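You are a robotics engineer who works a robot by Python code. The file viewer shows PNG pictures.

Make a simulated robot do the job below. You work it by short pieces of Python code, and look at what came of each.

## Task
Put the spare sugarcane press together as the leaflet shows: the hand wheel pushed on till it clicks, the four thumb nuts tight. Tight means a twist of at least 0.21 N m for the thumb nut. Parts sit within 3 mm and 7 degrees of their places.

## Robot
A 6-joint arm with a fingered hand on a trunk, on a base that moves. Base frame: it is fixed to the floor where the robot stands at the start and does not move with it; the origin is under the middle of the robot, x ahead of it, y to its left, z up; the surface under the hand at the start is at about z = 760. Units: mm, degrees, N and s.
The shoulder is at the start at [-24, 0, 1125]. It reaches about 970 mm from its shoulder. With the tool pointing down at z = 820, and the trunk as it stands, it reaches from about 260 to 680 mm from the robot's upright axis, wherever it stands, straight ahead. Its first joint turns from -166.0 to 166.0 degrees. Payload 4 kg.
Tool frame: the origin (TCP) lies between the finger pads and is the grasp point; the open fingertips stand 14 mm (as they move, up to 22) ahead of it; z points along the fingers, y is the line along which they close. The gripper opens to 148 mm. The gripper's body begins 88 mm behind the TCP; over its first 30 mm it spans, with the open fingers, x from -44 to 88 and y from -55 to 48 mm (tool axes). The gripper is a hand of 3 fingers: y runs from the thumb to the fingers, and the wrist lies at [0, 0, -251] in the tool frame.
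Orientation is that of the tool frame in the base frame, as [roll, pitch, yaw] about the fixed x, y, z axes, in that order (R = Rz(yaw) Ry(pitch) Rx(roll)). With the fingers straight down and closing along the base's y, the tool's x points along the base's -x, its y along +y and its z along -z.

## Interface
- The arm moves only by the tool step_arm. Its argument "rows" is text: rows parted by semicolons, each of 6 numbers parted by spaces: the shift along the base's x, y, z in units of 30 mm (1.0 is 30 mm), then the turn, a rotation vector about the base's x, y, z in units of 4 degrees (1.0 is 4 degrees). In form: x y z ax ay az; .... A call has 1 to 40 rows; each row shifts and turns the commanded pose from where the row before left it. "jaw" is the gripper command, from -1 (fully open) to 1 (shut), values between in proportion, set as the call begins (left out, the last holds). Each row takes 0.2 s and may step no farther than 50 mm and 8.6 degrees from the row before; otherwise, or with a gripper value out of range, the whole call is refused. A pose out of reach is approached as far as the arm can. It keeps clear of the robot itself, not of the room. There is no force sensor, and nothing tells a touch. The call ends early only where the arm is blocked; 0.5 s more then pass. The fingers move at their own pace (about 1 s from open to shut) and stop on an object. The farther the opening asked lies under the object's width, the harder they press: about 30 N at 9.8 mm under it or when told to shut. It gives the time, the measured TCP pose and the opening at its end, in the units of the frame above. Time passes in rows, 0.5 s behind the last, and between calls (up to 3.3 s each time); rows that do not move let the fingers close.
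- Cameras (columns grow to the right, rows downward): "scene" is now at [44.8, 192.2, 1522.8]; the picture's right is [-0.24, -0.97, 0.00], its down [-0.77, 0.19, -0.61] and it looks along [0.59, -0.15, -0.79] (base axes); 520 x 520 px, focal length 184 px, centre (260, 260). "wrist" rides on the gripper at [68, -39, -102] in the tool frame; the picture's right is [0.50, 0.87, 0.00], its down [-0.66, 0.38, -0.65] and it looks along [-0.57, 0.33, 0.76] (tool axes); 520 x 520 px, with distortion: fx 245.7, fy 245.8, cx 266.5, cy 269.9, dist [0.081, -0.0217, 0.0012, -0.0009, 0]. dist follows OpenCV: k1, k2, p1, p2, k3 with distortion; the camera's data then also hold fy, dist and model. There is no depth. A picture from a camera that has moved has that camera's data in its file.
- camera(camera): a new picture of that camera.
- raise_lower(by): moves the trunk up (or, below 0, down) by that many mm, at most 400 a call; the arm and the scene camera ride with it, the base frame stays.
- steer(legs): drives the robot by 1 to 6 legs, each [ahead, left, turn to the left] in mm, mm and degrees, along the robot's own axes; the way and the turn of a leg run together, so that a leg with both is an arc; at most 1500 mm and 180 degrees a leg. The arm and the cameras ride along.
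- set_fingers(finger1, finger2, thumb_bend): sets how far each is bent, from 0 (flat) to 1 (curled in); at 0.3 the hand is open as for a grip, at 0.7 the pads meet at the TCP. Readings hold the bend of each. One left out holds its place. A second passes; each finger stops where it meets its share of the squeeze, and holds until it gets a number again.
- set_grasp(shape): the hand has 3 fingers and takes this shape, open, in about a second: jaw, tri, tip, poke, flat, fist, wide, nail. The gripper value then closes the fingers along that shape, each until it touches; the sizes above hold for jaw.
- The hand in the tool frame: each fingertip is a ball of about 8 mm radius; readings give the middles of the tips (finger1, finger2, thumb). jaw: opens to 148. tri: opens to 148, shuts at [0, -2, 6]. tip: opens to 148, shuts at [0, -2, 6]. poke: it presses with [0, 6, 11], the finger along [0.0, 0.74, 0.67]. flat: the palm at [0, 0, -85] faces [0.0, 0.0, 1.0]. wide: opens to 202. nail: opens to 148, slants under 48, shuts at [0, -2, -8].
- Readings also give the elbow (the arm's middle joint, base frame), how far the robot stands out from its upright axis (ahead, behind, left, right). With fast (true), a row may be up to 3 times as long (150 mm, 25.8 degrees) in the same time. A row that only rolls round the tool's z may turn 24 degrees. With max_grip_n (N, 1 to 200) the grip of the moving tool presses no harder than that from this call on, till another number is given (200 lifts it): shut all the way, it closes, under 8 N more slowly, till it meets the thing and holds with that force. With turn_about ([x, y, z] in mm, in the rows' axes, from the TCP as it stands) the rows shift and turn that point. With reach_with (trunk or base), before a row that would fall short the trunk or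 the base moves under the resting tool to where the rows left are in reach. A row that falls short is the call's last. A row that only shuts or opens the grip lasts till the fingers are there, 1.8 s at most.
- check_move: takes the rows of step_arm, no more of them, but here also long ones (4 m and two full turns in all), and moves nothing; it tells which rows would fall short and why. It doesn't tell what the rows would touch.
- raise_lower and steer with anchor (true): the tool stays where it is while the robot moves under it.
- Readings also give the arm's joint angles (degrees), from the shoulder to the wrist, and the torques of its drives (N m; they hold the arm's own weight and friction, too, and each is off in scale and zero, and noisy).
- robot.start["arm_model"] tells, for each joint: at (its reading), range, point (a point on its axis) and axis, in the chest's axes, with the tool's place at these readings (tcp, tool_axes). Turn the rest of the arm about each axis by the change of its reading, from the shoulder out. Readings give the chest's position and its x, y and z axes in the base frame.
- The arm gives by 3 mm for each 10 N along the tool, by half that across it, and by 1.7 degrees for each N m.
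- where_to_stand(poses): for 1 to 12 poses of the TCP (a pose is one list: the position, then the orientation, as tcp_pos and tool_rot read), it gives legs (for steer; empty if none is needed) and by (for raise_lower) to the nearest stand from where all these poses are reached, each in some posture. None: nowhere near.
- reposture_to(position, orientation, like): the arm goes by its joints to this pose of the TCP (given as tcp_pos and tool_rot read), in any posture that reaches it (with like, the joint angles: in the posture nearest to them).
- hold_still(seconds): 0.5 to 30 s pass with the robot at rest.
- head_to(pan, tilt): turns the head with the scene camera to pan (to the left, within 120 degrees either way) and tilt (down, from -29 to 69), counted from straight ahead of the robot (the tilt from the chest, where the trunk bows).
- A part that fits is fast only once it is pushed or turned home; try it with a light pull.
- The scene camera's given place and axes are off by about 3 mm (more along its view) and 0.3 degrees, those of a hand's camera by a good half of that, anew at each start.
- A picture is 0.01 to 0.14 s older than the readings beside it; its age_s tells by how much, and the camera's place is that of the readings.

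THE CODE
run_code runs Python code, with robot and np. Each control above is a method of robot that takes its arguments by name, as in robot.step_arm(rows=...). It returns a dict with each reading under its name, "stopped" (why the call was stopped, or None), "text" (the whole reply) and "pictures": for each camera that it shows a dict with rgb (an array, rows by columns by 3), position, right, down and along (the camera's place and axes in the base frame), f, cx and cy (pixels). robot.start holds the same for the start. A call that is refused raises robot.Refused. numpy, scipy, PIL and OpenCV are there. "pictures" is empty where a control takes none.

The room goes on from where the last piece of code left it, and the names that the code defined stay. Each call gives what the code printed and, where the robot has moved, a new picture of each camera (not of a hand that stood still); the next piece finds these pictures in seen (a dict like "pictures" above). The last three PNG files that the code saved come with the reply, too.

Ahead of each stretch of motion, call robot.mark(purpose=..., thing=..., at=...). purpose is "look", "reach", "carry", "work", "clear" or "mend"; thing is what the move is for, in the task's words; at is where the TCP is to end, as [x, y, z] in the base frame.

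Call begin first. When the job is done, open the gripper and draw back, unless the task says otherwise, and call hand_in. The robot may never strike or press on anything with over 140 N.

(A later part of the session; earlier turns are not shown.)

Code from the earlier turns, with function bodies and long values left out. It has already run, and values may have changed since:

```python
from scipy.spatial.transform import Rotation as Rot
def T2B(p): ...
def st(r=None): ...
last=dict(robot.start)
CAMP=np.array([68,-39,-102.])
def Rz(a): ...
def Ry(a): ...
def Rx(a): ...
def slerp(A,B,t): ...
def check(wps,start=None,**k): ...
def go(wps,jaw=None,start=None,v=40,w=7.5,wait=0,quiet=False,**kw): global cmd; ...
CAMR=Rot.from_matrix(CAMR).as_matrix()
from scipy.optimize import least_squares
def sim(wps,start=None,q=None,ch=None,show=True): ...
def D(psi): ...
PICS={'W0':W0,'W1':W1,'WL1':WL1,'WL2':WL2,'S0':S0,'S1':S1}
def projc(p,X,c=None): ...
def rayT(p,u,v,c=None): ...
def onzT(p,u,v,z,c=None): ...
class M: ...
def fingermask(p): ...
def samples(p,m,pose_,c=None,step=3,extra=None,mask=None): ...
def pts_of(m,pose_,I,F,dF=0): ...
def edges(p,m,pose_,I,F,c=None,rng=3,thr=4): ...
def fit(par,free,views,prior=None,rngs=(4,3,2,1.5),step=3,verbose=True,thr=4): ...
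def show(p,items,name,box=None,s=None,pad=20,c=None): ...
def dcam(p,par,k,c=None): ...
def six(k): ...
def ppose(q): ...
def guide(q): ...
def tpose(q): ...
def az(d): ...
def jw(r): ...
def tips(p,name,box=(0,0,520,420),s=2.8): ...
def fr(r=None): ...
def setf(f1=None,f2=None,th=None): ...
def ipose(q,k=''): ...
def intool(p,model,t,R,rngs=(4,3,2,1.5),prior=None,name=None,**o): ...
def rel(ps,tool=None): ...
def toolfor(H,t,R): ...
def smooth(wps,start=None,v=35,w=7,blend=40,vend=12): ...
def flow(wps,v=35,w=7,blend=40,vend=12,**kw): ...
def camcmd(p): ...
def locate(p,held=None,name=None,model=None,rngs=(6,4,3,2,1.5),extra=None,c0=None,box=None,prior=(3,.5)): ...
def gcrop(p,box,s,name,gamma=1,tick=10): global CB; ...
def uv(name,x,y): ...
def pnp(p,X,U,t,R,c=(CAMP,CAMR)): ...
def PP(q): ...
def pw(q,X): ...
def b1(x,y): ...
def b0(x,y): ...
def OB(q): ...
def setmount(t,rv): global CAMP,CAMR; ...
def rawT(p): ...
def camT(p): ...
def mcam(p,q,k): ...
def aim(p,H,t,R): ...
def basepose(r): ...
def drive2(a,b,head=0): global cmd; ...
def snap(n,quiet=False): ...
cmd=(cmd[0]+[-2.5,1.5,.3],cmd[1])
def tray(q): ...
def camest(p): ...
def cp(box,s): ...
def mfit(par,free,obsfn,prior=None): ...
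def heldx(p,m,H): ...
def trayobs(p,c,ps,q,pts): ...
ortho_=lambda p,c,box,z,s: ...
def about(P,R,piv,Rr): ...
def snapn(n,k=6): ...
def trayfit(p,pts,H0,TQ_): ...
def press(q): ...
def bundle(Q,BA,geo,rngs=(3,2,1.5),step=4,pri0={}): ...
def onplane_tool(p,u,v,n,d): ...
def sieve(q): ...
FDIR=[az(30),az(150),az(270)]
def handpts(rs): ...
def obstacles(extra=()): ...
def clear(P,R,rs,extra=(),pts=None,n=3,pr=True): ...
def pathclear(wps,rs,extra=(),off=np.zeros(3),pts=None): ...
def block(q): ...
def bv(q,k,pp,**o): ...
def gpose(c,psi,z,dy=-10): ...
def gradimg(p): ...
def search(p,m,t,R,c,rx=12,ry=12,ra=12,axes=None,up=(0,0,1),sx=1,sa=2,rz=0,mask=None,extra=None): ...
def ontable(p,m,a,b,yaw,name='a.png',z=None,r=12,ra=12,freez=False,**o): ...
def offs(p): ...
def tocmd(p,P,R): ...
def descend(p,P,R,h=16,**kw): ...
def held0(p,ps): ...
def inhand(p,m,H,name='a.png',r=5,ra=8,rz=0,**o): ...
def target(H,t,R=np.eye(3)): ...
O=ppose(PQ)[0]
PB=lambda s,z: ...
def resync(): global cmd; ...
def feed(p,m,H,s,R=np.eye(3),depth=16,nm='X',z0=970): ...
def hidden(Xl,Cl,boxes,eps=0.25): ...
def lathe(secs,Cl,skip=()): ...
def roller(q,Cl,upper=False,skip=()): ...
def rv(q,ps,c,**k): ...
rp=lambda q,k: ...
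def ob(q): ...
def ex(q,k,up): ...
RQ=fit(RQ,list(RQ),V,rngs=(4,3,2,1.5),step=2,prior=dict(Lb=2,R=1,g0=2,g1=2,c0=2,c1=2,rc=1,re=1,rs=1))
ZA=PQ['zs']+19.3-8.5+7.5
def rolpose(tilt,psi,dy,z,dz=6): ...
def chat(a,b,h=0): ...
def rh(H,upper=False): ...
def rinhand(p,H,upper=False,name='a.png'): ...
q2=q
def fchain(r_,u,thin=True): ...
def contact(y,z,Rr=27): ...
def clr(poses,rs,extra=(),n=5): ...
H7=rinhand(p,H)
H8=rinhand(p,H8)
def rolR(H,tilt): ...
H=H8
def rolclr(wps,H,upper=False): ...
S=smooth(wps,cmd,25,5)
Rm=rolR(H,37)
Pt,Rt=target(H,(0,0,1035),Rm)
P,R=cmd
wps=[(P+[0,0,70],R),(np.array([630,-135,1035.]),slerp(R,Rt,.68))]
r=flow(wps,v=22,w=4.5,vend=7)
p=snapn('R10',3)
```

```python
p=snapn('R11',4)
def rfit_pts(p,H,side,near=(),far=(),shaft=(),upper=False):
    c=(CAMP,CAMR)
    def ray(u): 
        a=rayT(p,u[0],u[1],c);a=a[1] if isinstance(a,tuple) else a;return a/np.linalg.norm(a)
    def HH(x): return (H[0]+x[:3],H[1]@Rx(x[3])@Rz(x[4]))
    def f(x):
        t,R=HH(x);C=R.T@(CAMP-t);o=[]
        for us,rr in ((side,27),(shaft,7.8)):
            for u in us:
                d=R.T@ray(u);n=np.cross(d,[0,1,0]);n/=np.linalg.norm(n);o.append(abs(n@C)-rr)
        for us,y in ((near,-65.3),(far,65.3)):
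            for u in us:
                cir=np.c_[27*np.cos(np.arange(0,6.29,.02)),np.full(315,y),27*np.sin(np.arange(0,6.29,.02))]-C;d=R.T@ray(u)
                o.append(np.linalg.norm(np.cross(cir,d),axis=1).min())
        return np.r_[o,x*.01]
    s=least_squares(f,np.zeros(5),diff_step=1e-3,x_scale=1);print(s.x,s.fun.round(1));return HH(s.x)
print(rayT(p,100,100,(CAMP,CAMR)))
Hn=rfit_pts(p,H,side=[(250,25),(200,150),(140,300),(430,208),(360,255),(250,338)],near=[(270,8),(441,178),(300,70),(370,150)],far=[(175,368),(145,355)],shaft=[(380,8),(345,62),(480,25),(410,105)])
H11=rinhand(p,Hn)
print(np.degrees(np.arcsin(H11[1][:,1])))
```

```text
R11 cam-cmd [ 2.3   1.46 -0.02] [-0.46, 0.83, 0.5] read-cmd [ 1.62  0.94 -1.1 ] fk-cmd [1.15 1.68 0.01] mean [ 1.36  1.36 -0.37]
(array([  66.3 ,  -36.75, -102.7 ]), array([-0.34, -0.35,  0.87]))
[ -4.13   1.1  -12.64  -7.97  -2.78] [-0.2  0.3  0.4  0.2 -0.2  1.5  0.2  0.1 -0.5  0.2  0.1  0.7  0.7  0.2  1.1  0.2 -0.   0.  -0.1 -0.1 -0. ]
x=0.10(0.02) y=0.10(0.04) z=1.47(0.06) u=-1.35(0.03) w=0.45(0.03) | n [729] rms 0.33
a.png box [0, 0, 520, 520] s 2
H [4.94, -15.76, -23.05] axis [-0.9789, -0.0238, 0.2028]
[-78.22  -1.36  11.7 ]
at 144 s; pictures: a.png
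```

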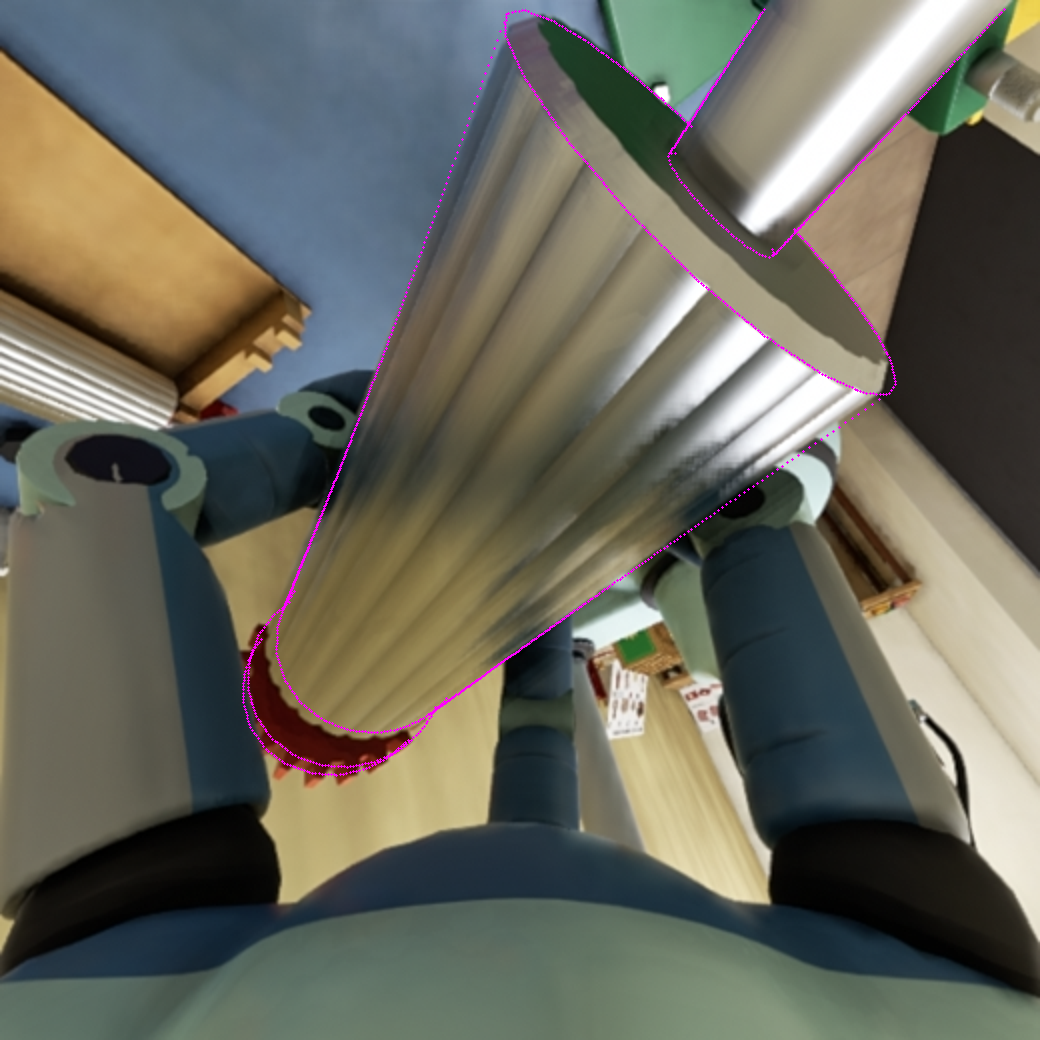

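```python
H=H11
def handpts2(tips,rs):
    """hand model with the fingers bent sideways to the read tips"""
    hp=handpts(rs);n=23
    for k in range(3):
        d=np.array(tips[k])-(FDIR[k]*rs[k]+[0,0,6])
        seg=hp[k*n:k*n+21];w=np.clip((seg[:,2]+90)/96,0,1);seg[:,:3]+=w[:,None]*d
    return hp
def clr(poses,rs,extra=(),n=5,tips=None):
    best={}
    hp=handpts(rs) if tips is None else handpts2(tips,rs)
    X=np.concatenate([hp[:,:3]@R.T+P-O for P,R,*_ in poses]);hp=np.tile(hp,(len(poses),1))
    for nm,b in obstacles(extra):
        lo=np.minimum(b[0::2],b[1::2]);hi=np.maximum(b[0::2],b[1::2]);e=np.maximum(lo-X,X-hi)
        d=np.linalg.norm(np.maximum(e,0),axis=1)+np.minimum(e.max(1),0)-hp[:,3]
        for j in range(5):
            dd=d[hp[:,4]==j].min();key=nm+'/'+['tip','mid','prox','body','cam'][j]
            best[key]=min(best.get(key,99),round(float(dd),1))
    return sorted(best.items(),key=lambda x:x[1])[:n]
tips=last['fingertips']
for tilt in (33,38,43,48,53,58,63):
    Rm=rolR(H,tilt)
    print(tilt,clr([target(H,(0,0,z),Rm) for z in np.arange(ZA,1040,4)],(8,8,39.5),n=6,tips=tips))
    sim([target(H,(0,0,1040),Rm),target(H,(0,0,ZA),Rm)],start=cmd)
```

```text
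33 [('post/cam', -10.8), ('stud/cam', -2.5), ('knob/tip', -0.2), ('post/body', 5.0), ('guide/tip', 5.2), ('guide/mid', 6.9)]
[ 607.18 -355.85 1030.56] [ 26.2   27.43  92.74  -0.33  87.73 154.98] 
[ 607.18 -355.85  854.76] [ 25.11  45.01  94.46   0.19  68.42 155.86] 
38 [('post/cam', -10.0), ('knob/tip', -0.6), ('stud/cam', 1.2), ('guide/tip', 4.5), ('post/body', 5.0), ('gwall/tip', 6.8)]
[ 606.46 -355.85 1032.78] [ 25.35  30.21  89.52  -1.8   92.69 156.71] 
[ 606.46 -355.85  856.99] [ 24.33  47.69  90.46  -1.3   74.3  158.01] 
43 [('post/cam', -6.5), ('knob/tip', -0.8), ('guide/tip', 4.1), ('stud/cam', 4.6), ('post/body', 4.9), ('gwall/tip', 6.4)]
[ 605.92 -355.85 1035.06] [ 24.59  33.03  86.37  -3.14  97.61 158.22] 
[ 605.92 -355.85  859.27] [ 23.62  50.51  86.39  -2.57  80.17 159.85] 
48 [('post/cam', -3.4), ('knob/tip', -0.8), ('guide/tip', 3.9), ('post/body', 4.9), ('gwall/tip', 6.2), ('stud/cam', 7.6)]
[ 605.6  -355.85 1037.38] [ 23.91  35.88  83.31  -4.38 102.47 159.53] 
[ 605.6  -355.85  861.59] [ 22.99  53.46  82.27  -3.68  86.02 161.42] 
53 [('post/cam', -0.8), ('knob/tip', -0.5), ('guide/tip', 4.0), ('post/body', 5.1), ('gwall/tip', 6.2), ('knob/mid', 7.7)]
[ 605.47 -355.85 1039.72] [ 23.3   38.74  80.36  -5.55 107.25 160.67] 
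[ 605.47 -355.85  863.93] [ 22.42  56.52  78.11  -4.67  91.85 162.78] 
58 [('knob/tip', 0.1), ('post/cam', 1.5), ('guide/tip', 4.3), ('knob/mid', 4.9), ('gwall/tip', 6.5), ('post/body', 7.0)]
[ 605.55 -355.85 1042.06] [ 22.76  41.59  77.53  -6.68 111.95 161.67] 
[ 605.55 -355.85  866.27] [ 21.92  59.68  73.9   -5.59  97.65 163.95] 
63 [('knob/tip', 0.6), ('knob/mid', 2.4), ('post/cam', 3.2), ('guide/tip', 4.9), ('gwall/tip', 6.9), ('post/body', 8.4)]
[ 605.83 -355.85 1044.39] [ 22.29  44.41  74.86  -7.78 116.55 162.52]  LIM
[ 605.83 -355.85  868.59] [ 21.48  62.92  69.65  -6.47 103.43 164.96]
at 144 s; pictures: none, as the robot has not moved
```

```python
for ph in (4,6,8):
  for tilt in (35,40,45):
    Rm=Rx(-ph)@rolR(H,tilt)
    print(ph,tilt,clr([target(H,(2,1.5,z),Rm) for z in np.arange(ZA+5,1040,4)],(8,8,39.5),n=4,tips=tips))
print('regrip option')
for dx in (6,9):
 for dz in (-6,-9):
  for rf in (34,40):
   for tilt in (36,40,44):
    yf=rf/2-5;xf=rf*.866-3;dy=yf-np.sqrt(33.5**2-(6-dz)**2);rt=-(2*dy-yf)
    tp_=[[xf,yf,6],[-xf,yf,6],[0,-rt,6]]
    print(dx,dz,rf,tilt,round(dy,1),round(rt,1),clr([rolpose(tilt,-270,(dx,dy),z,dz) for z in np.arange(ZA,1040,4)],(rf,rf,rt),n=4,tips=tp_))
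```

```text
4 35 [('post/cam', -6.0), ('stud/cam', 2.8), ('knob/tip', 3.4), ('guide/tip', 6.9)]
4 40 [('post/cam', -4.6), ('knob/tip', 2.9), ('stud/cam', 5.9), ('guide/tip', 6.3)]
4 45 [('post/cam', -2.1), ('knob/tip', 2.8), ('guide/tip', 6.0), ('gwall/tip', 7.5)]
6 35 [('post/cam', -5.7), ('knob/tip', 2.8), ('stud/cam', 3.9), ('guide/tip', 6.9)]
6 40 [('post/cam', -3.3), ('knob/tip', 2.4), ('guide/tip', 6.3), ('stud/cam', 6.7)]
6 45 [('post/cam', -1.3), ('knob/tip', 2.3), ('guide/tip', 6.0), ('gwall/tip', 7.6)]
8 35 [('post/cam', -5.7), ('knob/tip', 2.5), ('stud/cam', 5.1), ('guide/tip', 6.9)]
8 40 [('post/cam', -2.5), ('knob/tip', 2.1), ('guide/tip', 6.3), ('stud/cam', 7.6)]
8 45 [('post/cam', -0.3), ('knob/tip', 1.9), ('guide/tip', 6.0), ('gwall/tip', 7.7)]
regrip option
6 -6 34 36 -19.3 50.6 [('gwall/tip', 4.0), ('guide/tip', 4.0), ('post/mid', 5.3), ('post/prox', 5.3)]
6 -6 34 40 -19.3 50.6 [('gwall/tip', 4.8), ('guide/tip', 4.8), ('post/mid', 6.1), ('post/prox', 6.1)]
6 -6 34 44 -19.3 50.6 [('knob/tip', 4.9), ('gwall/tip', 5.6), ('guide/tip', 5.6), ('post/mid', 7.9)]
6 -6 40 36 -16.3 47.6 [('post/mid', 4.0), ('post/prox', 4.0), ('gwall/tip', 4.0), ('guide/tip', 4.0)]
6 -6 40 40 -16.3 47.6 [('gwall/tip', 4.8), ('guide/tip', 4.8), ('post/mid', 5.5), ('post/prox', 5.5)]
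6 -6 40 44 -16.3 47.6 [('knob/tip', 4.9), ('gwall/tip', 5.6), ('guide/tip', 5.6), ('post/mid', 7.7)]
6 -9 34 36 -18.0 47.9 [('gwall/tip', 3.3), ('guide/tip', 3.3), ('post/mid', 5.2), ('post/prox', 5.2)]
6 -9 34 40 -18.0 47.9 [('gwall/tip', 3.8), ('guide/tip', 3.8), ('knob/tip', 4.2), ('post/mid', 5.9)]
6 -9 34 44 -18.0 47.9 [('knob/tip', 2.3), ('gwall/tip', 4.5), ('guide/tip', 4.5), ('post/mid', 7.3)]
6 -9 40 36 -15.0 44.9 [('guide/tip', 3.3), ('gwall/tip', 3.4), ('post/mid', 3.9), ('post/prox', 3.9)]
6 -9 40 40 -15.0 44.9 [('gwall/tip', 3.8), ('guide/tip', 3.8), ('knob/tip', 4.2), ('post/mid', 5.1)]
6 -9 40 44 -15.0 44.9 [('knob/tip', 2.3), ('gwall/tip', 4.5), ('guide/tip', 4.5), ('post/mid', 7.1)]
9 -6 34 36 -19.3 50.6 [('post/mid', 2.3), ('post/prox', 2.3), ('guide/tip', 4.0), ('gwall/tip', 4.4)]
9 -6 34 40 -19.3 50.6 [('post/mid', 3.3), ('post/prox', 3.3), ('guide/tip', 4.8), ('gwall/tip', 5.1)]
9 -6 34 44 -19.3 50.6 [('knob/tip', 5.0), ('post/mid', 5.3), ('post/prox', 5.3), ('guide/tip', 5.6)]
9 -6 40 36 -16.3 47.6 [('post/mid', 1.1), ('post/prox', 1.1), ('gwall/tip', 4.0), ('guide/tip', 4.0)]
9 -6 40 40 -16.3 47.6 [('post/mid', 2.9), ('post/prox', 2.9), ('gwall/tip', 4.8), ('guide/tip', 4.8)]
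9 -6 40 44 -16.3 47.6 [('knob/tip', 5.0), ('post/mid', 5.3), ('post/prox', 5.5), ('gwall/tip', 5.6)]
9 -9 34 36 -18.0 47.9 [('post/mid', 2.2), ('post/prox', 2.2), ('guide/tip', 3.3), ('gwall/tip', 3.7)]
9 -9 34 40 -18.0 47.9 [('post/mid', 3.0), ('post/prox', 3.0), ('guide/tip', 3.8), ('gwall/tip', 4.2)]
9 -9 34 44 -18.0 47.9 [('knob/tip', 2.4), ('guide/tip', 4.5), ('post/mid', 4.7), ('post/prox', 4.7)]
9 -9 40 36 -15.0 44.9 [('post/mid', 0.9), ('post/prox', 0.9), ('gwall/tip', 3.3), ('guide/tip', 3.3)]
9 -9 40 40 -15.0 44.9 [('post/mid', 2.4), ('post/prox', 2.4), ('gwall/tip', 3.8), ('guide/tip', 3.8)]
9 -9 40 44 -15.0 44.9 [('knob/tip', 2.4), ('gwall/tip', 4.5), ('guide/tip', 4.5), ('post/mid', 4.7)]
at 144 s; pictures: none, as the robot has not moved
```

```python
def alignR(H,R0,axis):
    ax=R0@H[1][:,1];v=np.cross(ax,axis);n=np.linalg.norm(v)
    return Rot.from_rotvec(v/max(n,1e-9)*np.arcsin(n)).as_matrix()@R0@H[1]
axr=Rz(89.65)[:,1]
Rm=alignR(H,D(-180.4),axr)
Pb,Rb=toolfor(H,[648,8,803.5],Rm)
P,R=cmd
wps=[(Pb+[0,-15,130],slerp(R,Rb,.9)),(Pb+[0,0,42],Rb)]
sim(wps+[(Pb,Rb)],start=cmd)
robot.mark(purpose='mend',thing='lower roller',at=T2B(Pb).tolist())
r=flow(wps,v=24,w=4.5,vend=7);print(r['stopped'],r['fingertips'])
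p=snapn('R12',3);H=rinhand(p,H)
c=camest(p)
q=dict(RQ);q=fit(q,['a2','b2'],[(p,lambda q:rv(q,rp(q,'2'),c,upper=True),{})],step=1.5,rngs=(6,4,3,2,1.5))
Rt_=c[1]@CAMR.T;Pt_=c[0]-Rt_@CAMP;print('held at',Pt_+Rt_@H[0],Rt_@H[1][:,1])
show(p,[rv(q,rp(q,'2'),c,upper=True),(rh(H),H,(CAMP,CAMR))],'a.png',box=(0,0,520,520),s=2)
p4=PICS['R4'];q4=fit(dict(RQ),['a2','b2'],[(p4,lambda q:rv(q,rp(q,'2'),camest(p4),upper=True),{})],step=1.5,rngs=(6,4,3,2,1.5))
p4=PICS['R1'];q4=fit(dict(RQ),['a2','b2'],[(p4,lambda q:rv(q,rp(q,'2'),camest(p4),upper=True),{})],step=1.5,rngs=(6,4,3,2,1.5))
```

```text
[638.76 -22.88 911.9 ] [-20.06  26.3  111.46   0.75  47.55 114.44] 
[638.76  -7.88 823.9 ] [-20.9   37.11 111.16   2.3   35.6  107.71] 
[638.76  -7.88 781.9 ] [-20.66  42.77 109.72   2.54  31.39 107.17] 
t 148.9 tcpT [639.52  -7.49 824.1 ] rotT [179.1  10.8   0.9] w 37.0 J [-21.7, 37.0, 0.0, 111.3, 0.2, 35.0, 110.4] base [ 276.86 -175.46] 16.6 chest [ 223.22 -172.94 1130.  ] [-275.0, 42.0]
  err [0.76 0.39 0.2 ] [-1.   -0.92  0.06]
None [[5.7, 5.2, 2.0], [-3.1, 5.8, 4.0], [-0.2, -39.5, 3.9]]
R12 cam-cmd [ 1.72  1.6  -0.64] [-0.94, -0.97, 0.09] read-cmd [0.76 0.39 0.2 ] fk-cmd [ 1.01  1.72 -0.02] mean [ 0.83  1.24 -0.15]
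x=0.16(0.02) y=-0.46(0.04) z=3.02(0.05) u=-0.77(0.03) w=-0.89(0.03) | n [708] rms 0.32
a.png box [0, 0, 520, 520] s 2
H [5.11, -16.22, -20.03] axis [-0.9756, -0.0393, 0.216]
a2=645.59(0.23) b2=103.74(0.02) | n [232] rms 0.22
held at [648.13   9.92 842.27] [-1.    0.02 -0.03]
a.png box [0, 0, 520, 520] s 2
a2=647.56(0.09) b2=103.88(0.03) | n [466] rms 0.30
a2=648.45(0.15) b2=103.57(0.03) | n [326] rms 0.29
at 149 s; pictures: scene, wrist, a.png
```

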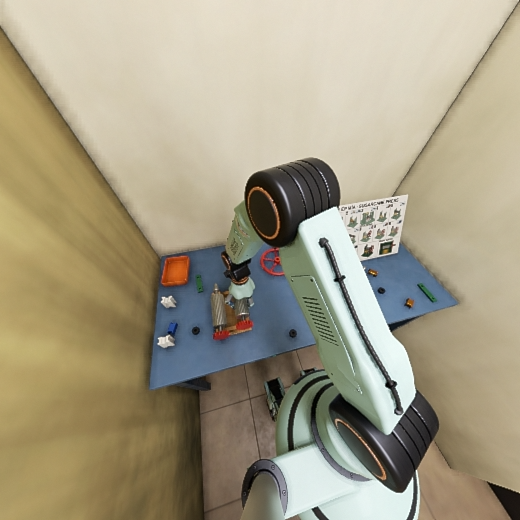

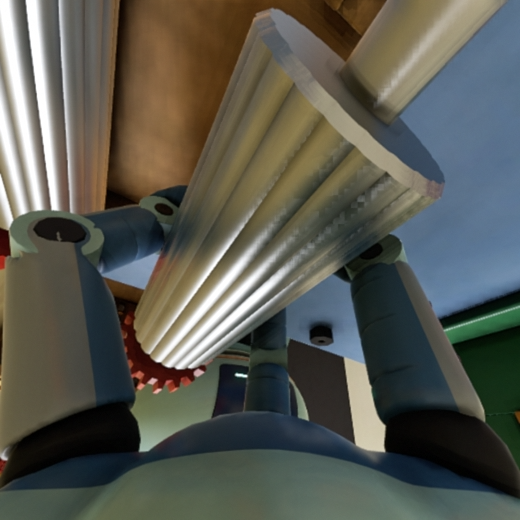

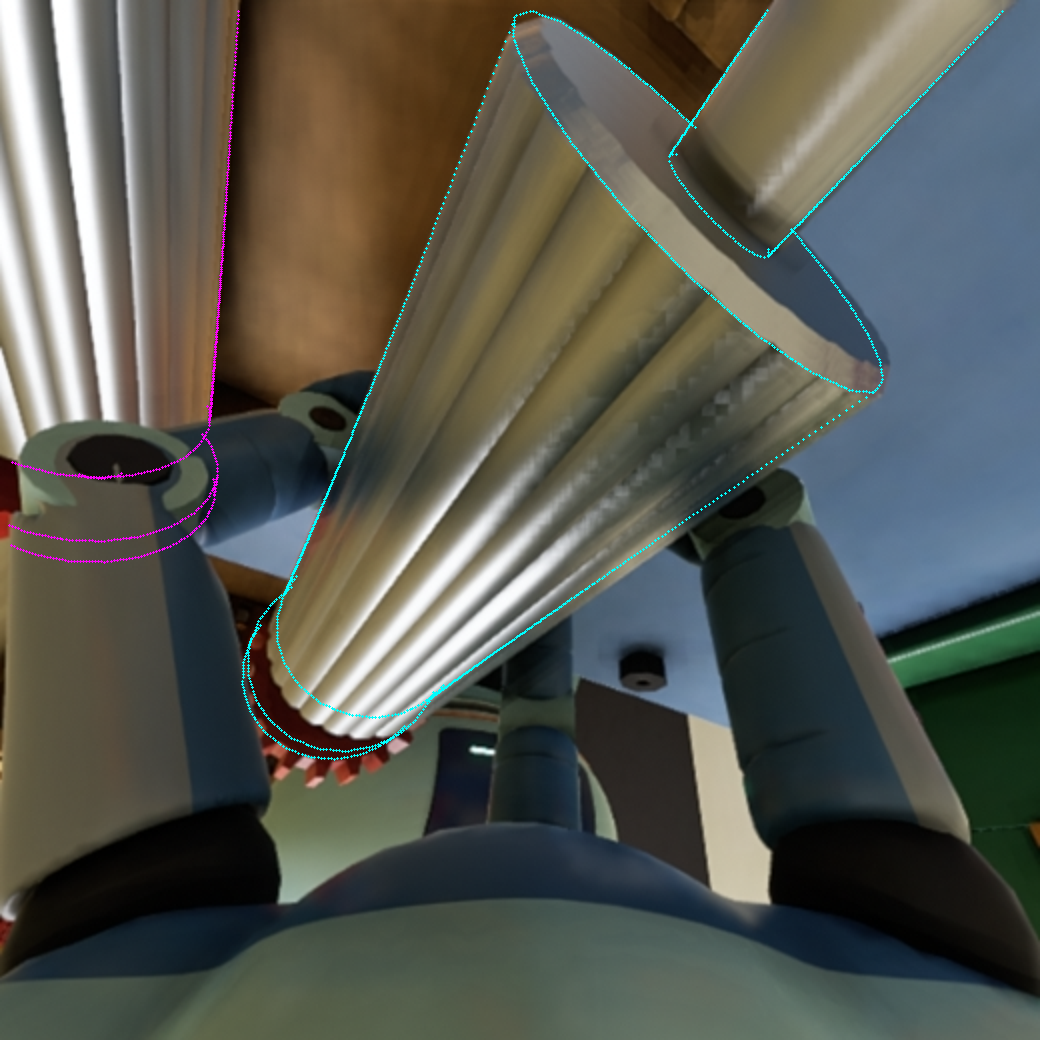

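```python
H=H11
Pg,Rg=tocmd(p,*toolfor(H,[648,7.8,803.5],Rm));Pg[2]=toolfor(H,[648,7.8,803.5],Rm)[0][2]
r=go([(Pg+[0,0,12],Rg,12),(Pg,Rg,4)],start=cmd);print(r['stopped'],r['fingertips'],r['joint torques'])
p=snapn('R13',2)
r=setf(.527,.527,.44)
p=snapn('R14',3);c=camest(p)
q=dict(q2);q['b1']=8
q=fit(q,['a1','b1','yr'],[(p,lambda q:rv(q,rp(q,'1'),c),{})],step=1.5,rngs=(6,4,3,2,1.5))
show(p,[rv(q,rp(q,'1'),c)],'a.png',box=(0,0,520,520),s=2)
gcrop(PICS['R13'],(0,0,520,520),1.5,'b.png',.8)
```

```text
t 150.6 tcpT [638.25  -7.21 780.7 ] rotT [-179.7   11.9    1.2] w 37.0 J [-20.6, 42.9, 0.0, 109.5, 2.9, 31.6, 106.8] base [ 276.86 -175.46] 16.6 chest [ 223.19 -173.03 1130.  ] [-275.0, 42.0]
  err [ 0.31  2.1  -1.2 ] [-0.5  -0.48  0.19]
None [[5.7, 5.2, 2.0], [-3.1, 5.8, 4.0], [-0.2, -39.5, 3.9]] [-0.72, -26.03, 1.97, -4.79, 0.19, 0.61, -0.15]
R13 cam-cmd [1.96 3.1  0.19] [-0.36, -0.56, 0.17] read-cmd [ 0.31  2.1  -1.2 ] fk-cmd [ 0.95  2.08 -0.31] mean [ 0.74  2.43 -0.44]
bend [0.54, 0.54, 0.45] r,z [[39.7, 1.7], [36.6, 4.7], [51.1, 5.8]] w 64.2
R14 cam-cmd [ 1.95  2.43 -0.33] [-0.46, -0.42, 0.21] read-cmd [ 0.52  2.77 -1.  ] fk-cmd [-0.71  1.57 -0.61] mean [ 0.25  2.26 -0.65]
a1=648.79(0.02) b1=8.50(0.04) yr=89.78(0.03) | n [618] rms 0.33
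a.png box [0, 0, 520, 520] s 2
at 152 s; pictures: scene, wrist, a.png, b.png
```

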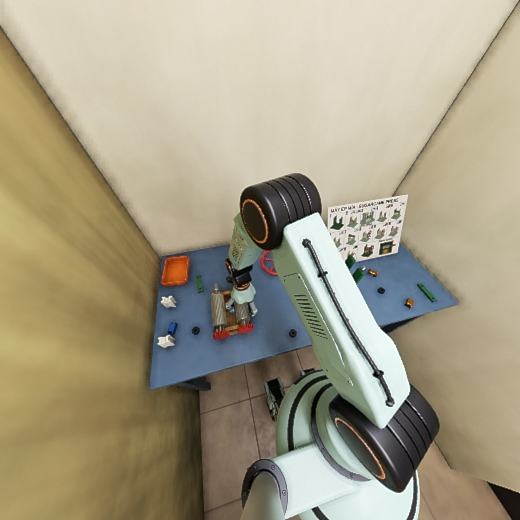

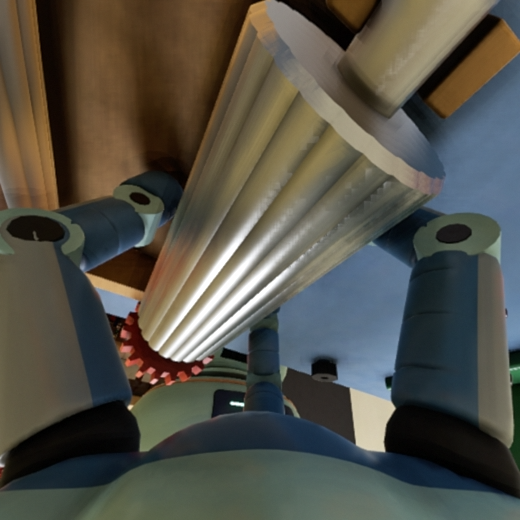

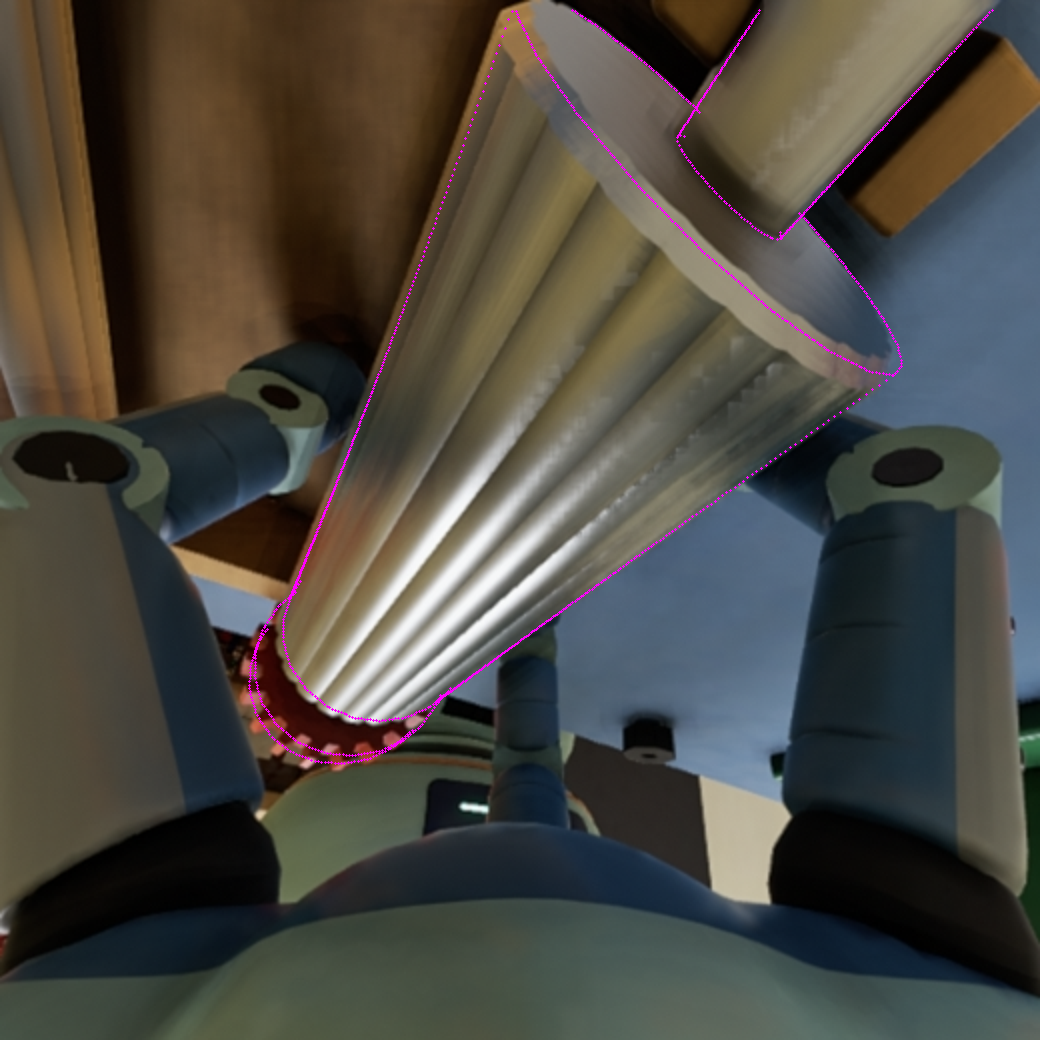

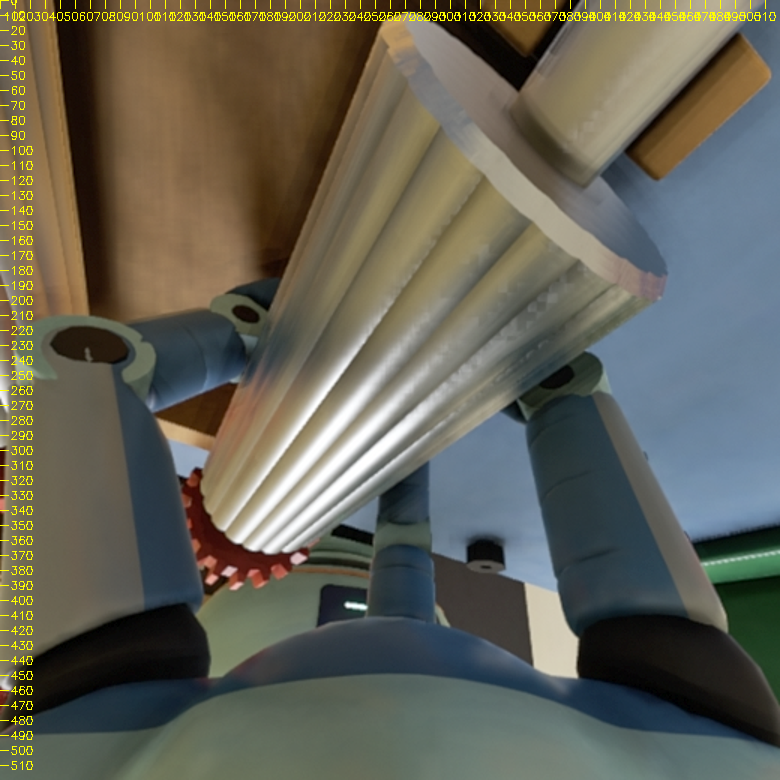

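```python
q5_=q
Rp=D(q['yr']-270);Pp=np.array([q['a1']-7.5,q['b1'],800.4-9])-Rp@[0,-13,0]
Pg,Rg=tocmd(p,Pp,Rp);Pg[2]=Pp[2]
r=go([(Pg,Rg,5)],start=cmd,w=4);print(r['stopped'],r['fingertips'])
r=setf(None,None,.62);print(r['fingertips'],r['joint torques']);st()
p=snapn('R15',3);H0=held0(p,rp(q5_,'1'));print(H0[0]);H=rinhand(p,H0)
```

```text
t 153.1 tcpT [640.47  -5.37 791.6 ] rotT [179.6   0.   -0.5] w 69.2 J [-23.4, 38.1, 0.0, 118.7, -11.6, 16.8, 124.6] base [ 276.86 -175.46] 16.6 chest [ 221.61 -174.13 1129.9 ] [-275.0, 42.0]
  err [-0.52  1.39  0.2 ] [-0.72 -0.29 -0.13]
None [[35.8, 19.8, 6.4], [-36.3, 20.6, 5.4], [0.5, -55.9, 6.3]]
bend [0.52, 0.52, 0.59] r,z [[42.9, 4.7], [42.1, 6.9], [35.4, 9.0]] w 52.5
[[36.6, 22.4, 4.7], [-36.5, 21.0, 6.9], [-0.4, -35.4, 9.0]] [3.83, -19.16, 1.87, -1.33, -0.66, 0.98, -0.21]
t 154.4 tcpT [640.7   -0.43 789.5 ] rotT [179.6  -0.2  -0.1] w 52.5 J [-23.8, 38.2, 0.0, 118.7, -12.3, 16.5, 125.3] base [ 276.86 -175.46] 16.6 chest [ 222.49 -172.93 1129.8 ] [-275.0, 42.0]
R15 cam-cmd [ 2.22  4.59 -0.92] [-0.67, -0.52, 0.33] read-cmd [-0.29  6.33 -1.9 ] fk-cmd [ 0.25  4.29 -0.58] mean [ 0.39  5.07 -1.13]
[  7.4  -10.18 -10.17]
x=-0.66(0.02) y=3.07(0.03) z=0.57(0.06) u=1.10(0.05) w=-0.34(0.04) | n [571] rms 0.30
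a.png box [0, 0, 520, 520] s 2
H [6.74, -7.11, -9.61] axis [-0.9998, -0.0074, -0.0204]
at 154 s; pictures: scene, wrist, a.png
```

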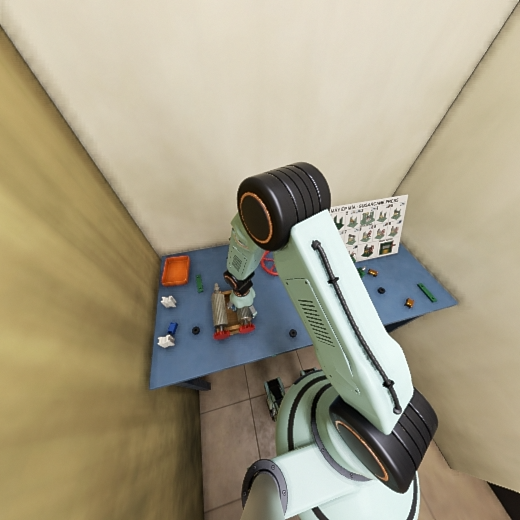

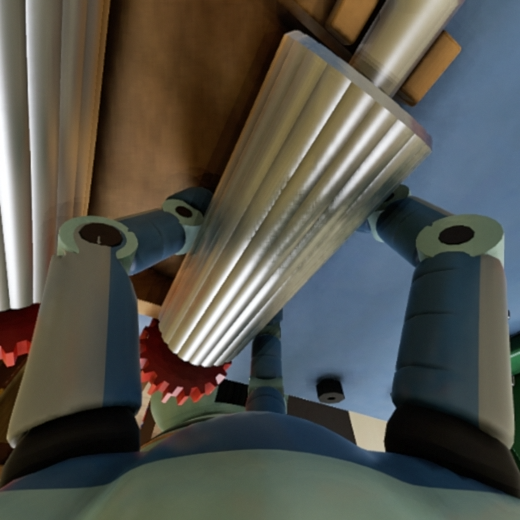

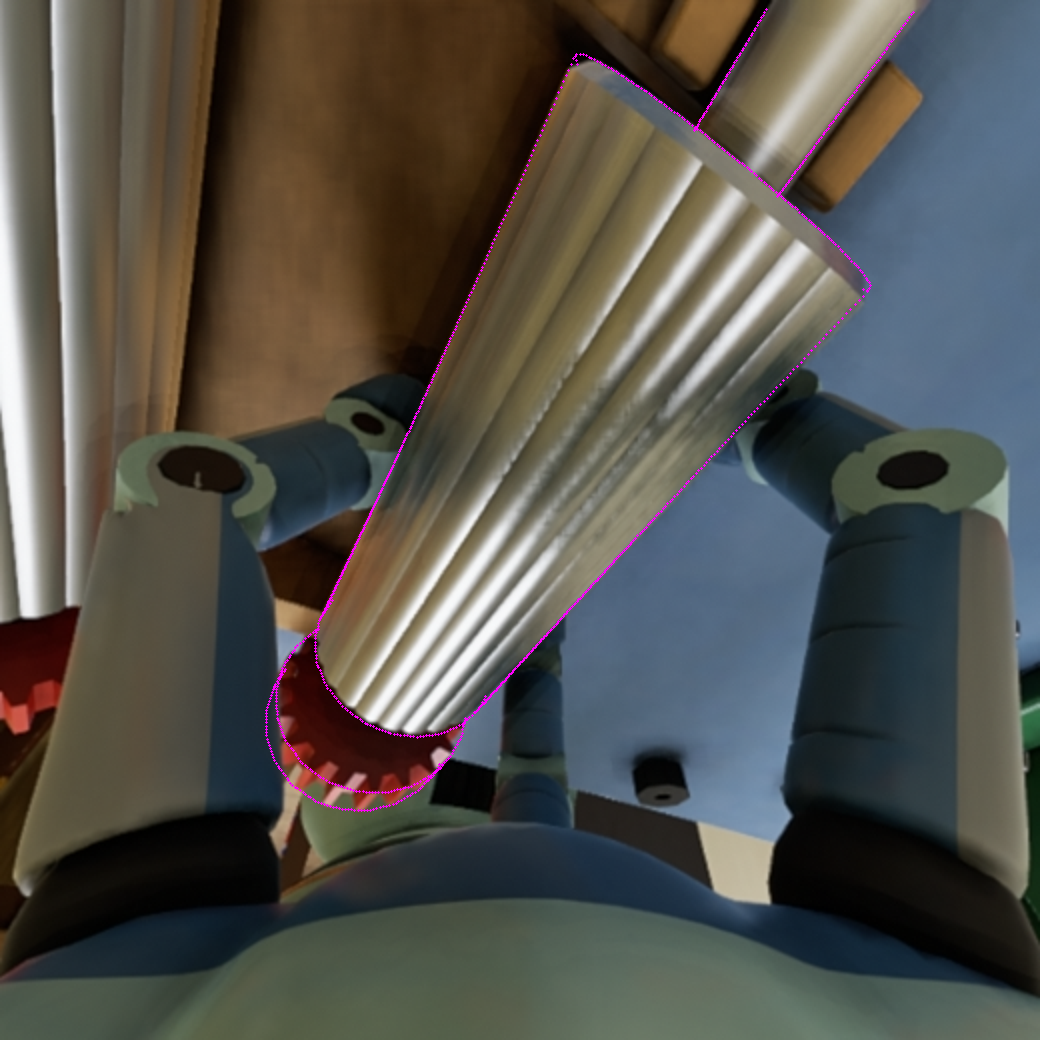

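```python
robot.mark(purpose='carry',thing='lower roller',at=T2B(O+[0,0,866]).tolist())
P,R=cmd
r=go([(P+[0,3.5,1],R,4),(P+[0,4.5,20],R,4)],start=cmd);print(r['stopped'],r['fingertips'],r['joint torques'])
p=snapn('R16',3);H16=rinhand(p,H)
```

```text
t 156.1 tcpT [642.14   0.18 812.  ] rotT [179.5  -0.2  -0.2] w 52.0 J [-24.2, 35.1, 0.0, 119.2, -11.2, 19.0, 124.6] base [ 276.86 -175.46] 16.6 chest [ 222.09 -173.23 1130.  ] [-275.0, 42.0]
  err [1.15 2.44 0.6 ] [-0.82 -0.49  0.17]
None [[36.9, 20.9, 5.5], [-35.5, 21.4, 7.3], [-0.4, -35.4, 9.0]] [-1.05, -23.97, 2.18, -4.7, -0.22, -0.21, -0.02]
R16 cam-cmd [1.14 1.64 0.32] [-0.63, -0.54, 0.23] read-cmd [1.15 2.44 0.6 ] fk-cmd [0.77 1.66 1.54] mean [0.68 1.92 0.82]
x=-0.33(0.05) y=1.08(0.04) z=5.85(0.08) u=0.97(0.08) w=-0.49(0.06) | n [431] rms 0.32
a.png box [0, 0, 520, 520] s 2
H [6.41, -6.03, -3.76] axis [-0.9992, -0.0159, -0.0373]
at 156 s; pictures: scene, wrist, a.png
```

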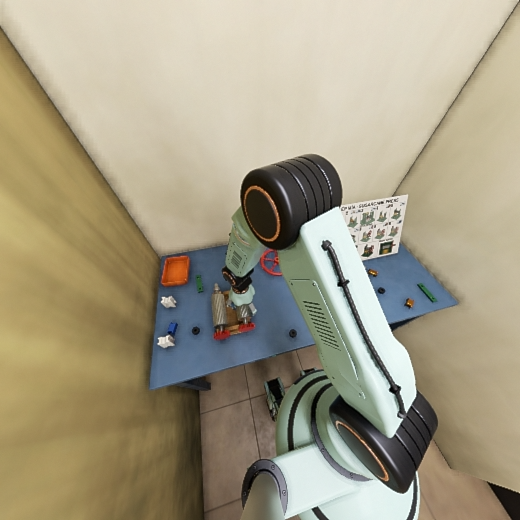

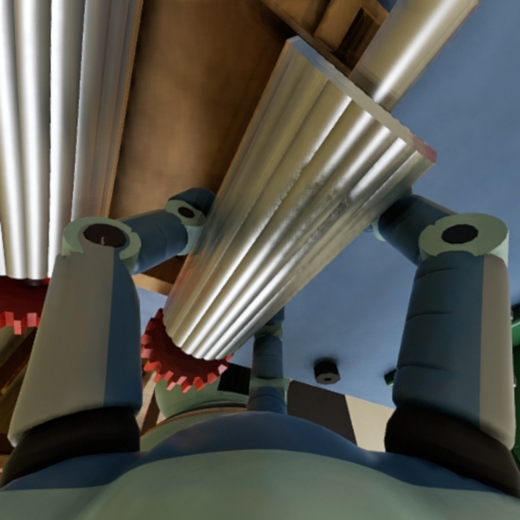

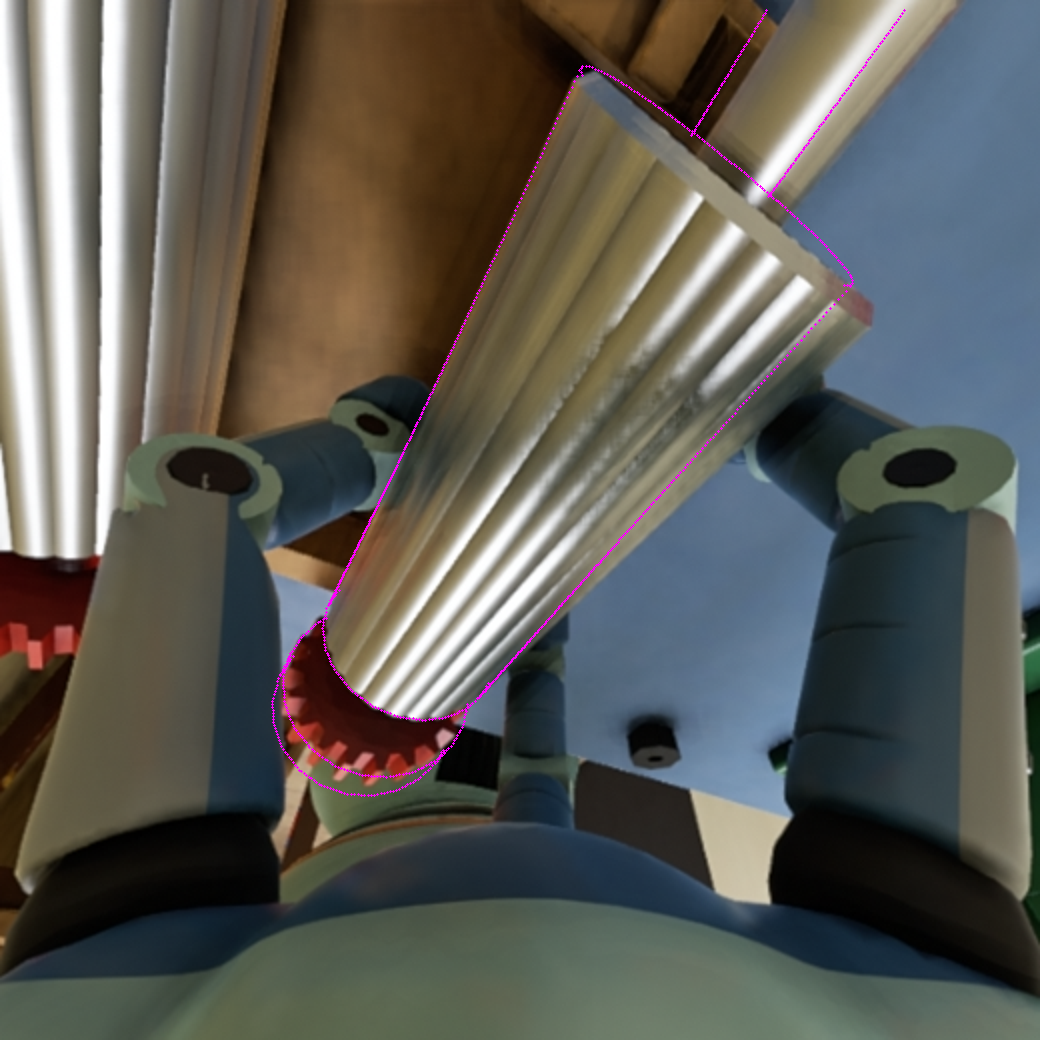

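```python
p=PICS['R16']
Hn=rfit_pts(p,H,side=[(287,42),(250,121),(213,199),(165,305),(436,163),(410,192),(350,242),(290,298),(240,347)],near=[(297,36),(437,155),(370,98)],far=[(200,359),(175,345)],shaft=[(393,0),(352,70),(479,0),(392,110)])
def rinhand(p,H,upper=False,name='a.png',rngs=(3,2,1.5)):
    q=dict(x=0.,y=0.,z=0.,u=0.,w=0.)
    def fn(q):
        Hh=(H[0]+[q['x'],q['y'],q['z']],H[1]@Rx(q['u'])@Rz(q['w']));return rh(Hh,upper),Hh,(CAMP,CAMR)
    q=fit(q,list(q),[(p,fn,{})],step=1.5,rngs=rngs,prior=dict(x=4,y=4,z=4,u=3,w=3))
    if name: show(p,[fn(q)],name,box=(0,0,520,520),s=2)
    Hh=fn(q)[1];print('H',Hh[0].round(2).tolist(),'axis',Hh[1][:,1].round(4).tolist());return Hh
print(Hn[0],Hn[1][:,1].round(3).tolist())
H16=rinhand(p,Hn)
H=H16;tips=last['fingertips']
for tilt in (30,34,38,42,46,50):
    Rm=rolR(H,tilt)
    print(tilt,clr([target(H,(0,0,z),Rm) for z in np.arange(ZA,1040,4)],(42,42,35.4),n=6,tips=tips))
```

```text
[-0.58  1.04 -0.28 -5.56  0.47] [-0.8 -0.3  0.3 -0.5 -0.1  1.  -0.3 -0.5 -0.2  0.7  0.  -0.3  0.   0.3  0.1  0.   0.2  0.2 -0.   0.  -0.  -0.1  0. ]
[ 6.16 -6.07 -9.89] [-0.997, 0.001, 0.077]
x=0.54(0.01) y=0.04(0.03) z=0.49(0.06) u=0.76(0.03) w=-0.29(0.03) | n [783] rms 0.32
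a.png box [0, 0, 520, 520] s 2
H [6.7, -6.03, -9.4] axis [-0.998, -0.0045, 0.0634]
30 [('post/mid', 4.5), ('post/prox', 4.5), ('guide/tip', 4.7), ('gwall/tip', 5.2), ('post/cam', 6.2), ('knob/tip', 6.9)]
34 [('knob/tip', 4.6), ('guide/tip', 4.7), ('gwall/tip', 5.3), ('post/mid', 5.8), ('post/prox', 5.8), ('shelf/tip', 8.9)]
38 [('knob/tip', 2.5), ('guide/tip', 4.9), ('gwall/tip', 5.4), ('post/mid', 7.6), ('post/prox', 7.8), ('shelf/tip', 9.1)]
42 [('knob/tip', 0.7), ('guide/tip', 5.2), ('gwall/tip', 5.8), ('post/mid', 9.1), ('post/prox', 9.2), ('shelf/tip', 9.4)]
46 [('knob/tip', -0.7), ('guide/tip', 5.7), ('gwall/tip', 6.2), ('post/prox', 7.7), ('post/mid', 7.8), ('shelf/tip', 9.9)]
50 [('knob/tip', -1.3), ('post/mid', 5.9), ('post/prox', 5.9), ('guide/tip', 6.3), ('gwall/tip', 6.8), ('shelf/tip', 10.5)]
at 156 s; pictures: a.png
```

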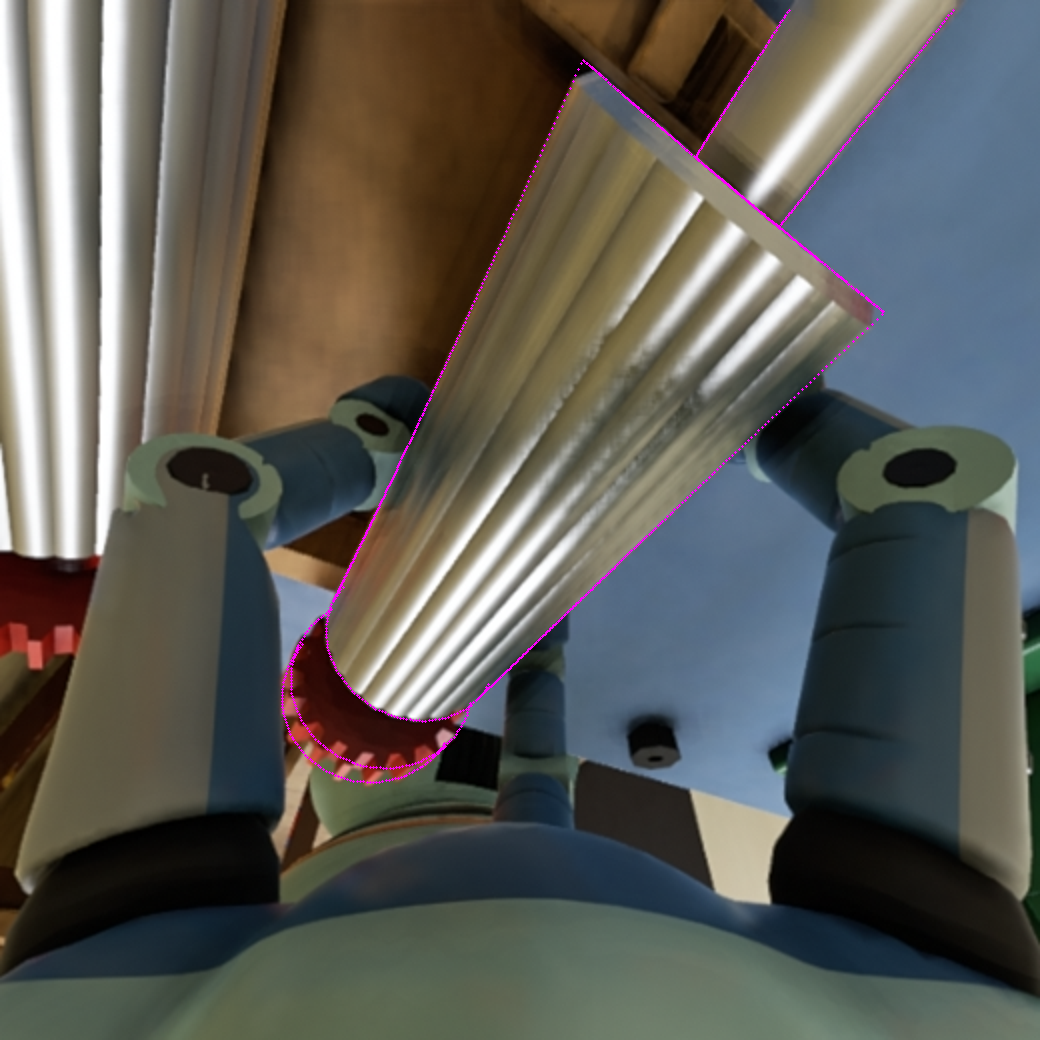

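```python
Rm=rolR(H,33);Pt,Rt=target(H,(0,0,1040),Rm)
P,R=cmd
wps=[(P+[0,0,70],R),(np.array([632,-120,1040.]),slerp(R,Rt,.6)),(Pt+[0,95,20],slerp(R,Rt,.93)),(Pt,Rt)]
sim(wps,start=cmd)
S=smooth(wps,cmd,24,4.5,vend=7);rolclr(S,H);pathclear(S,(42,42,36))
r=flow(wps,v=24,w=4.5,vend=7);print(r['stopped'],r['fingertips'],r['joint torques'])
p=snapn('R17',3);H17=rinhand(p,H)
```

```text
[640.99  -2.26 881.4 ] [-23.99  25.5  120.16  -5.75  27.64 119.  ] 
[ 632. -120. 1040.] [ -9.36  15.17 105.4   -2.08  73.24 153.87] 
[ 622.35 -262.76 1055.79] [ 11.25  20.09  98.07  -2.86  85.41 163.42] 
[ 622.35 -357.76 1035.79] [ 22.13  27.02  91.32  -5.98  86.66 159.92] 
min clearance [(26.6, [622.0, -358.0, 1036.0]), (29.7, [622.0, -351.0, 1037.0])]
min clearance [(23.8, [622.0, -303.0, 1047.0]), (26.6, [623.0, -280.0, 1051.0])]
t 162.7 tcpT [ 624.24 -358.4  1034.6 ] rotT [146.1   2.5 -91.6] w 52.2 J [21.6, 27.5, 0.0, 90.9, -6.6, 87.3, 160.6] base [ 276.86 -175.46] 16.6 chest [ 222.36 -173.72 1130.  ] [-275.0, 42.0]
  err [ 1.89 -0.64 -1.19] [-0.66  0.87  0.28]
None [[37.2, 17.1, 6.9], [-35.4, 19.8, 6.1], [0.3, -37.7, 9.3]] [1.07, -25.11, 2.22, -7.56, -0.68, 1.98, -0.05]
R17 cam-cmd [ 3.73 -0.18 -0.41] [-0.48, 0.62, 0.38] read-cmd [ 1.89 -0.64 -1.19] fk-cmd [ 0.73  0.61 -0.77] mean [ 1.78 -0.07 -0.79]
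x=-0.38(0.01) y=-0.16(0.07) z=0.06(0.10) u=0.42(0.03) w=0.62(0.05) | n [522] rms 0.34
a.png box [0, 0, 520, 520] s 2
H [6.32, -6.19, -9.34] axis [-0.9984, 0.0062, 0.056]
at 163 s; pictures: scene, wrist, a.png
```

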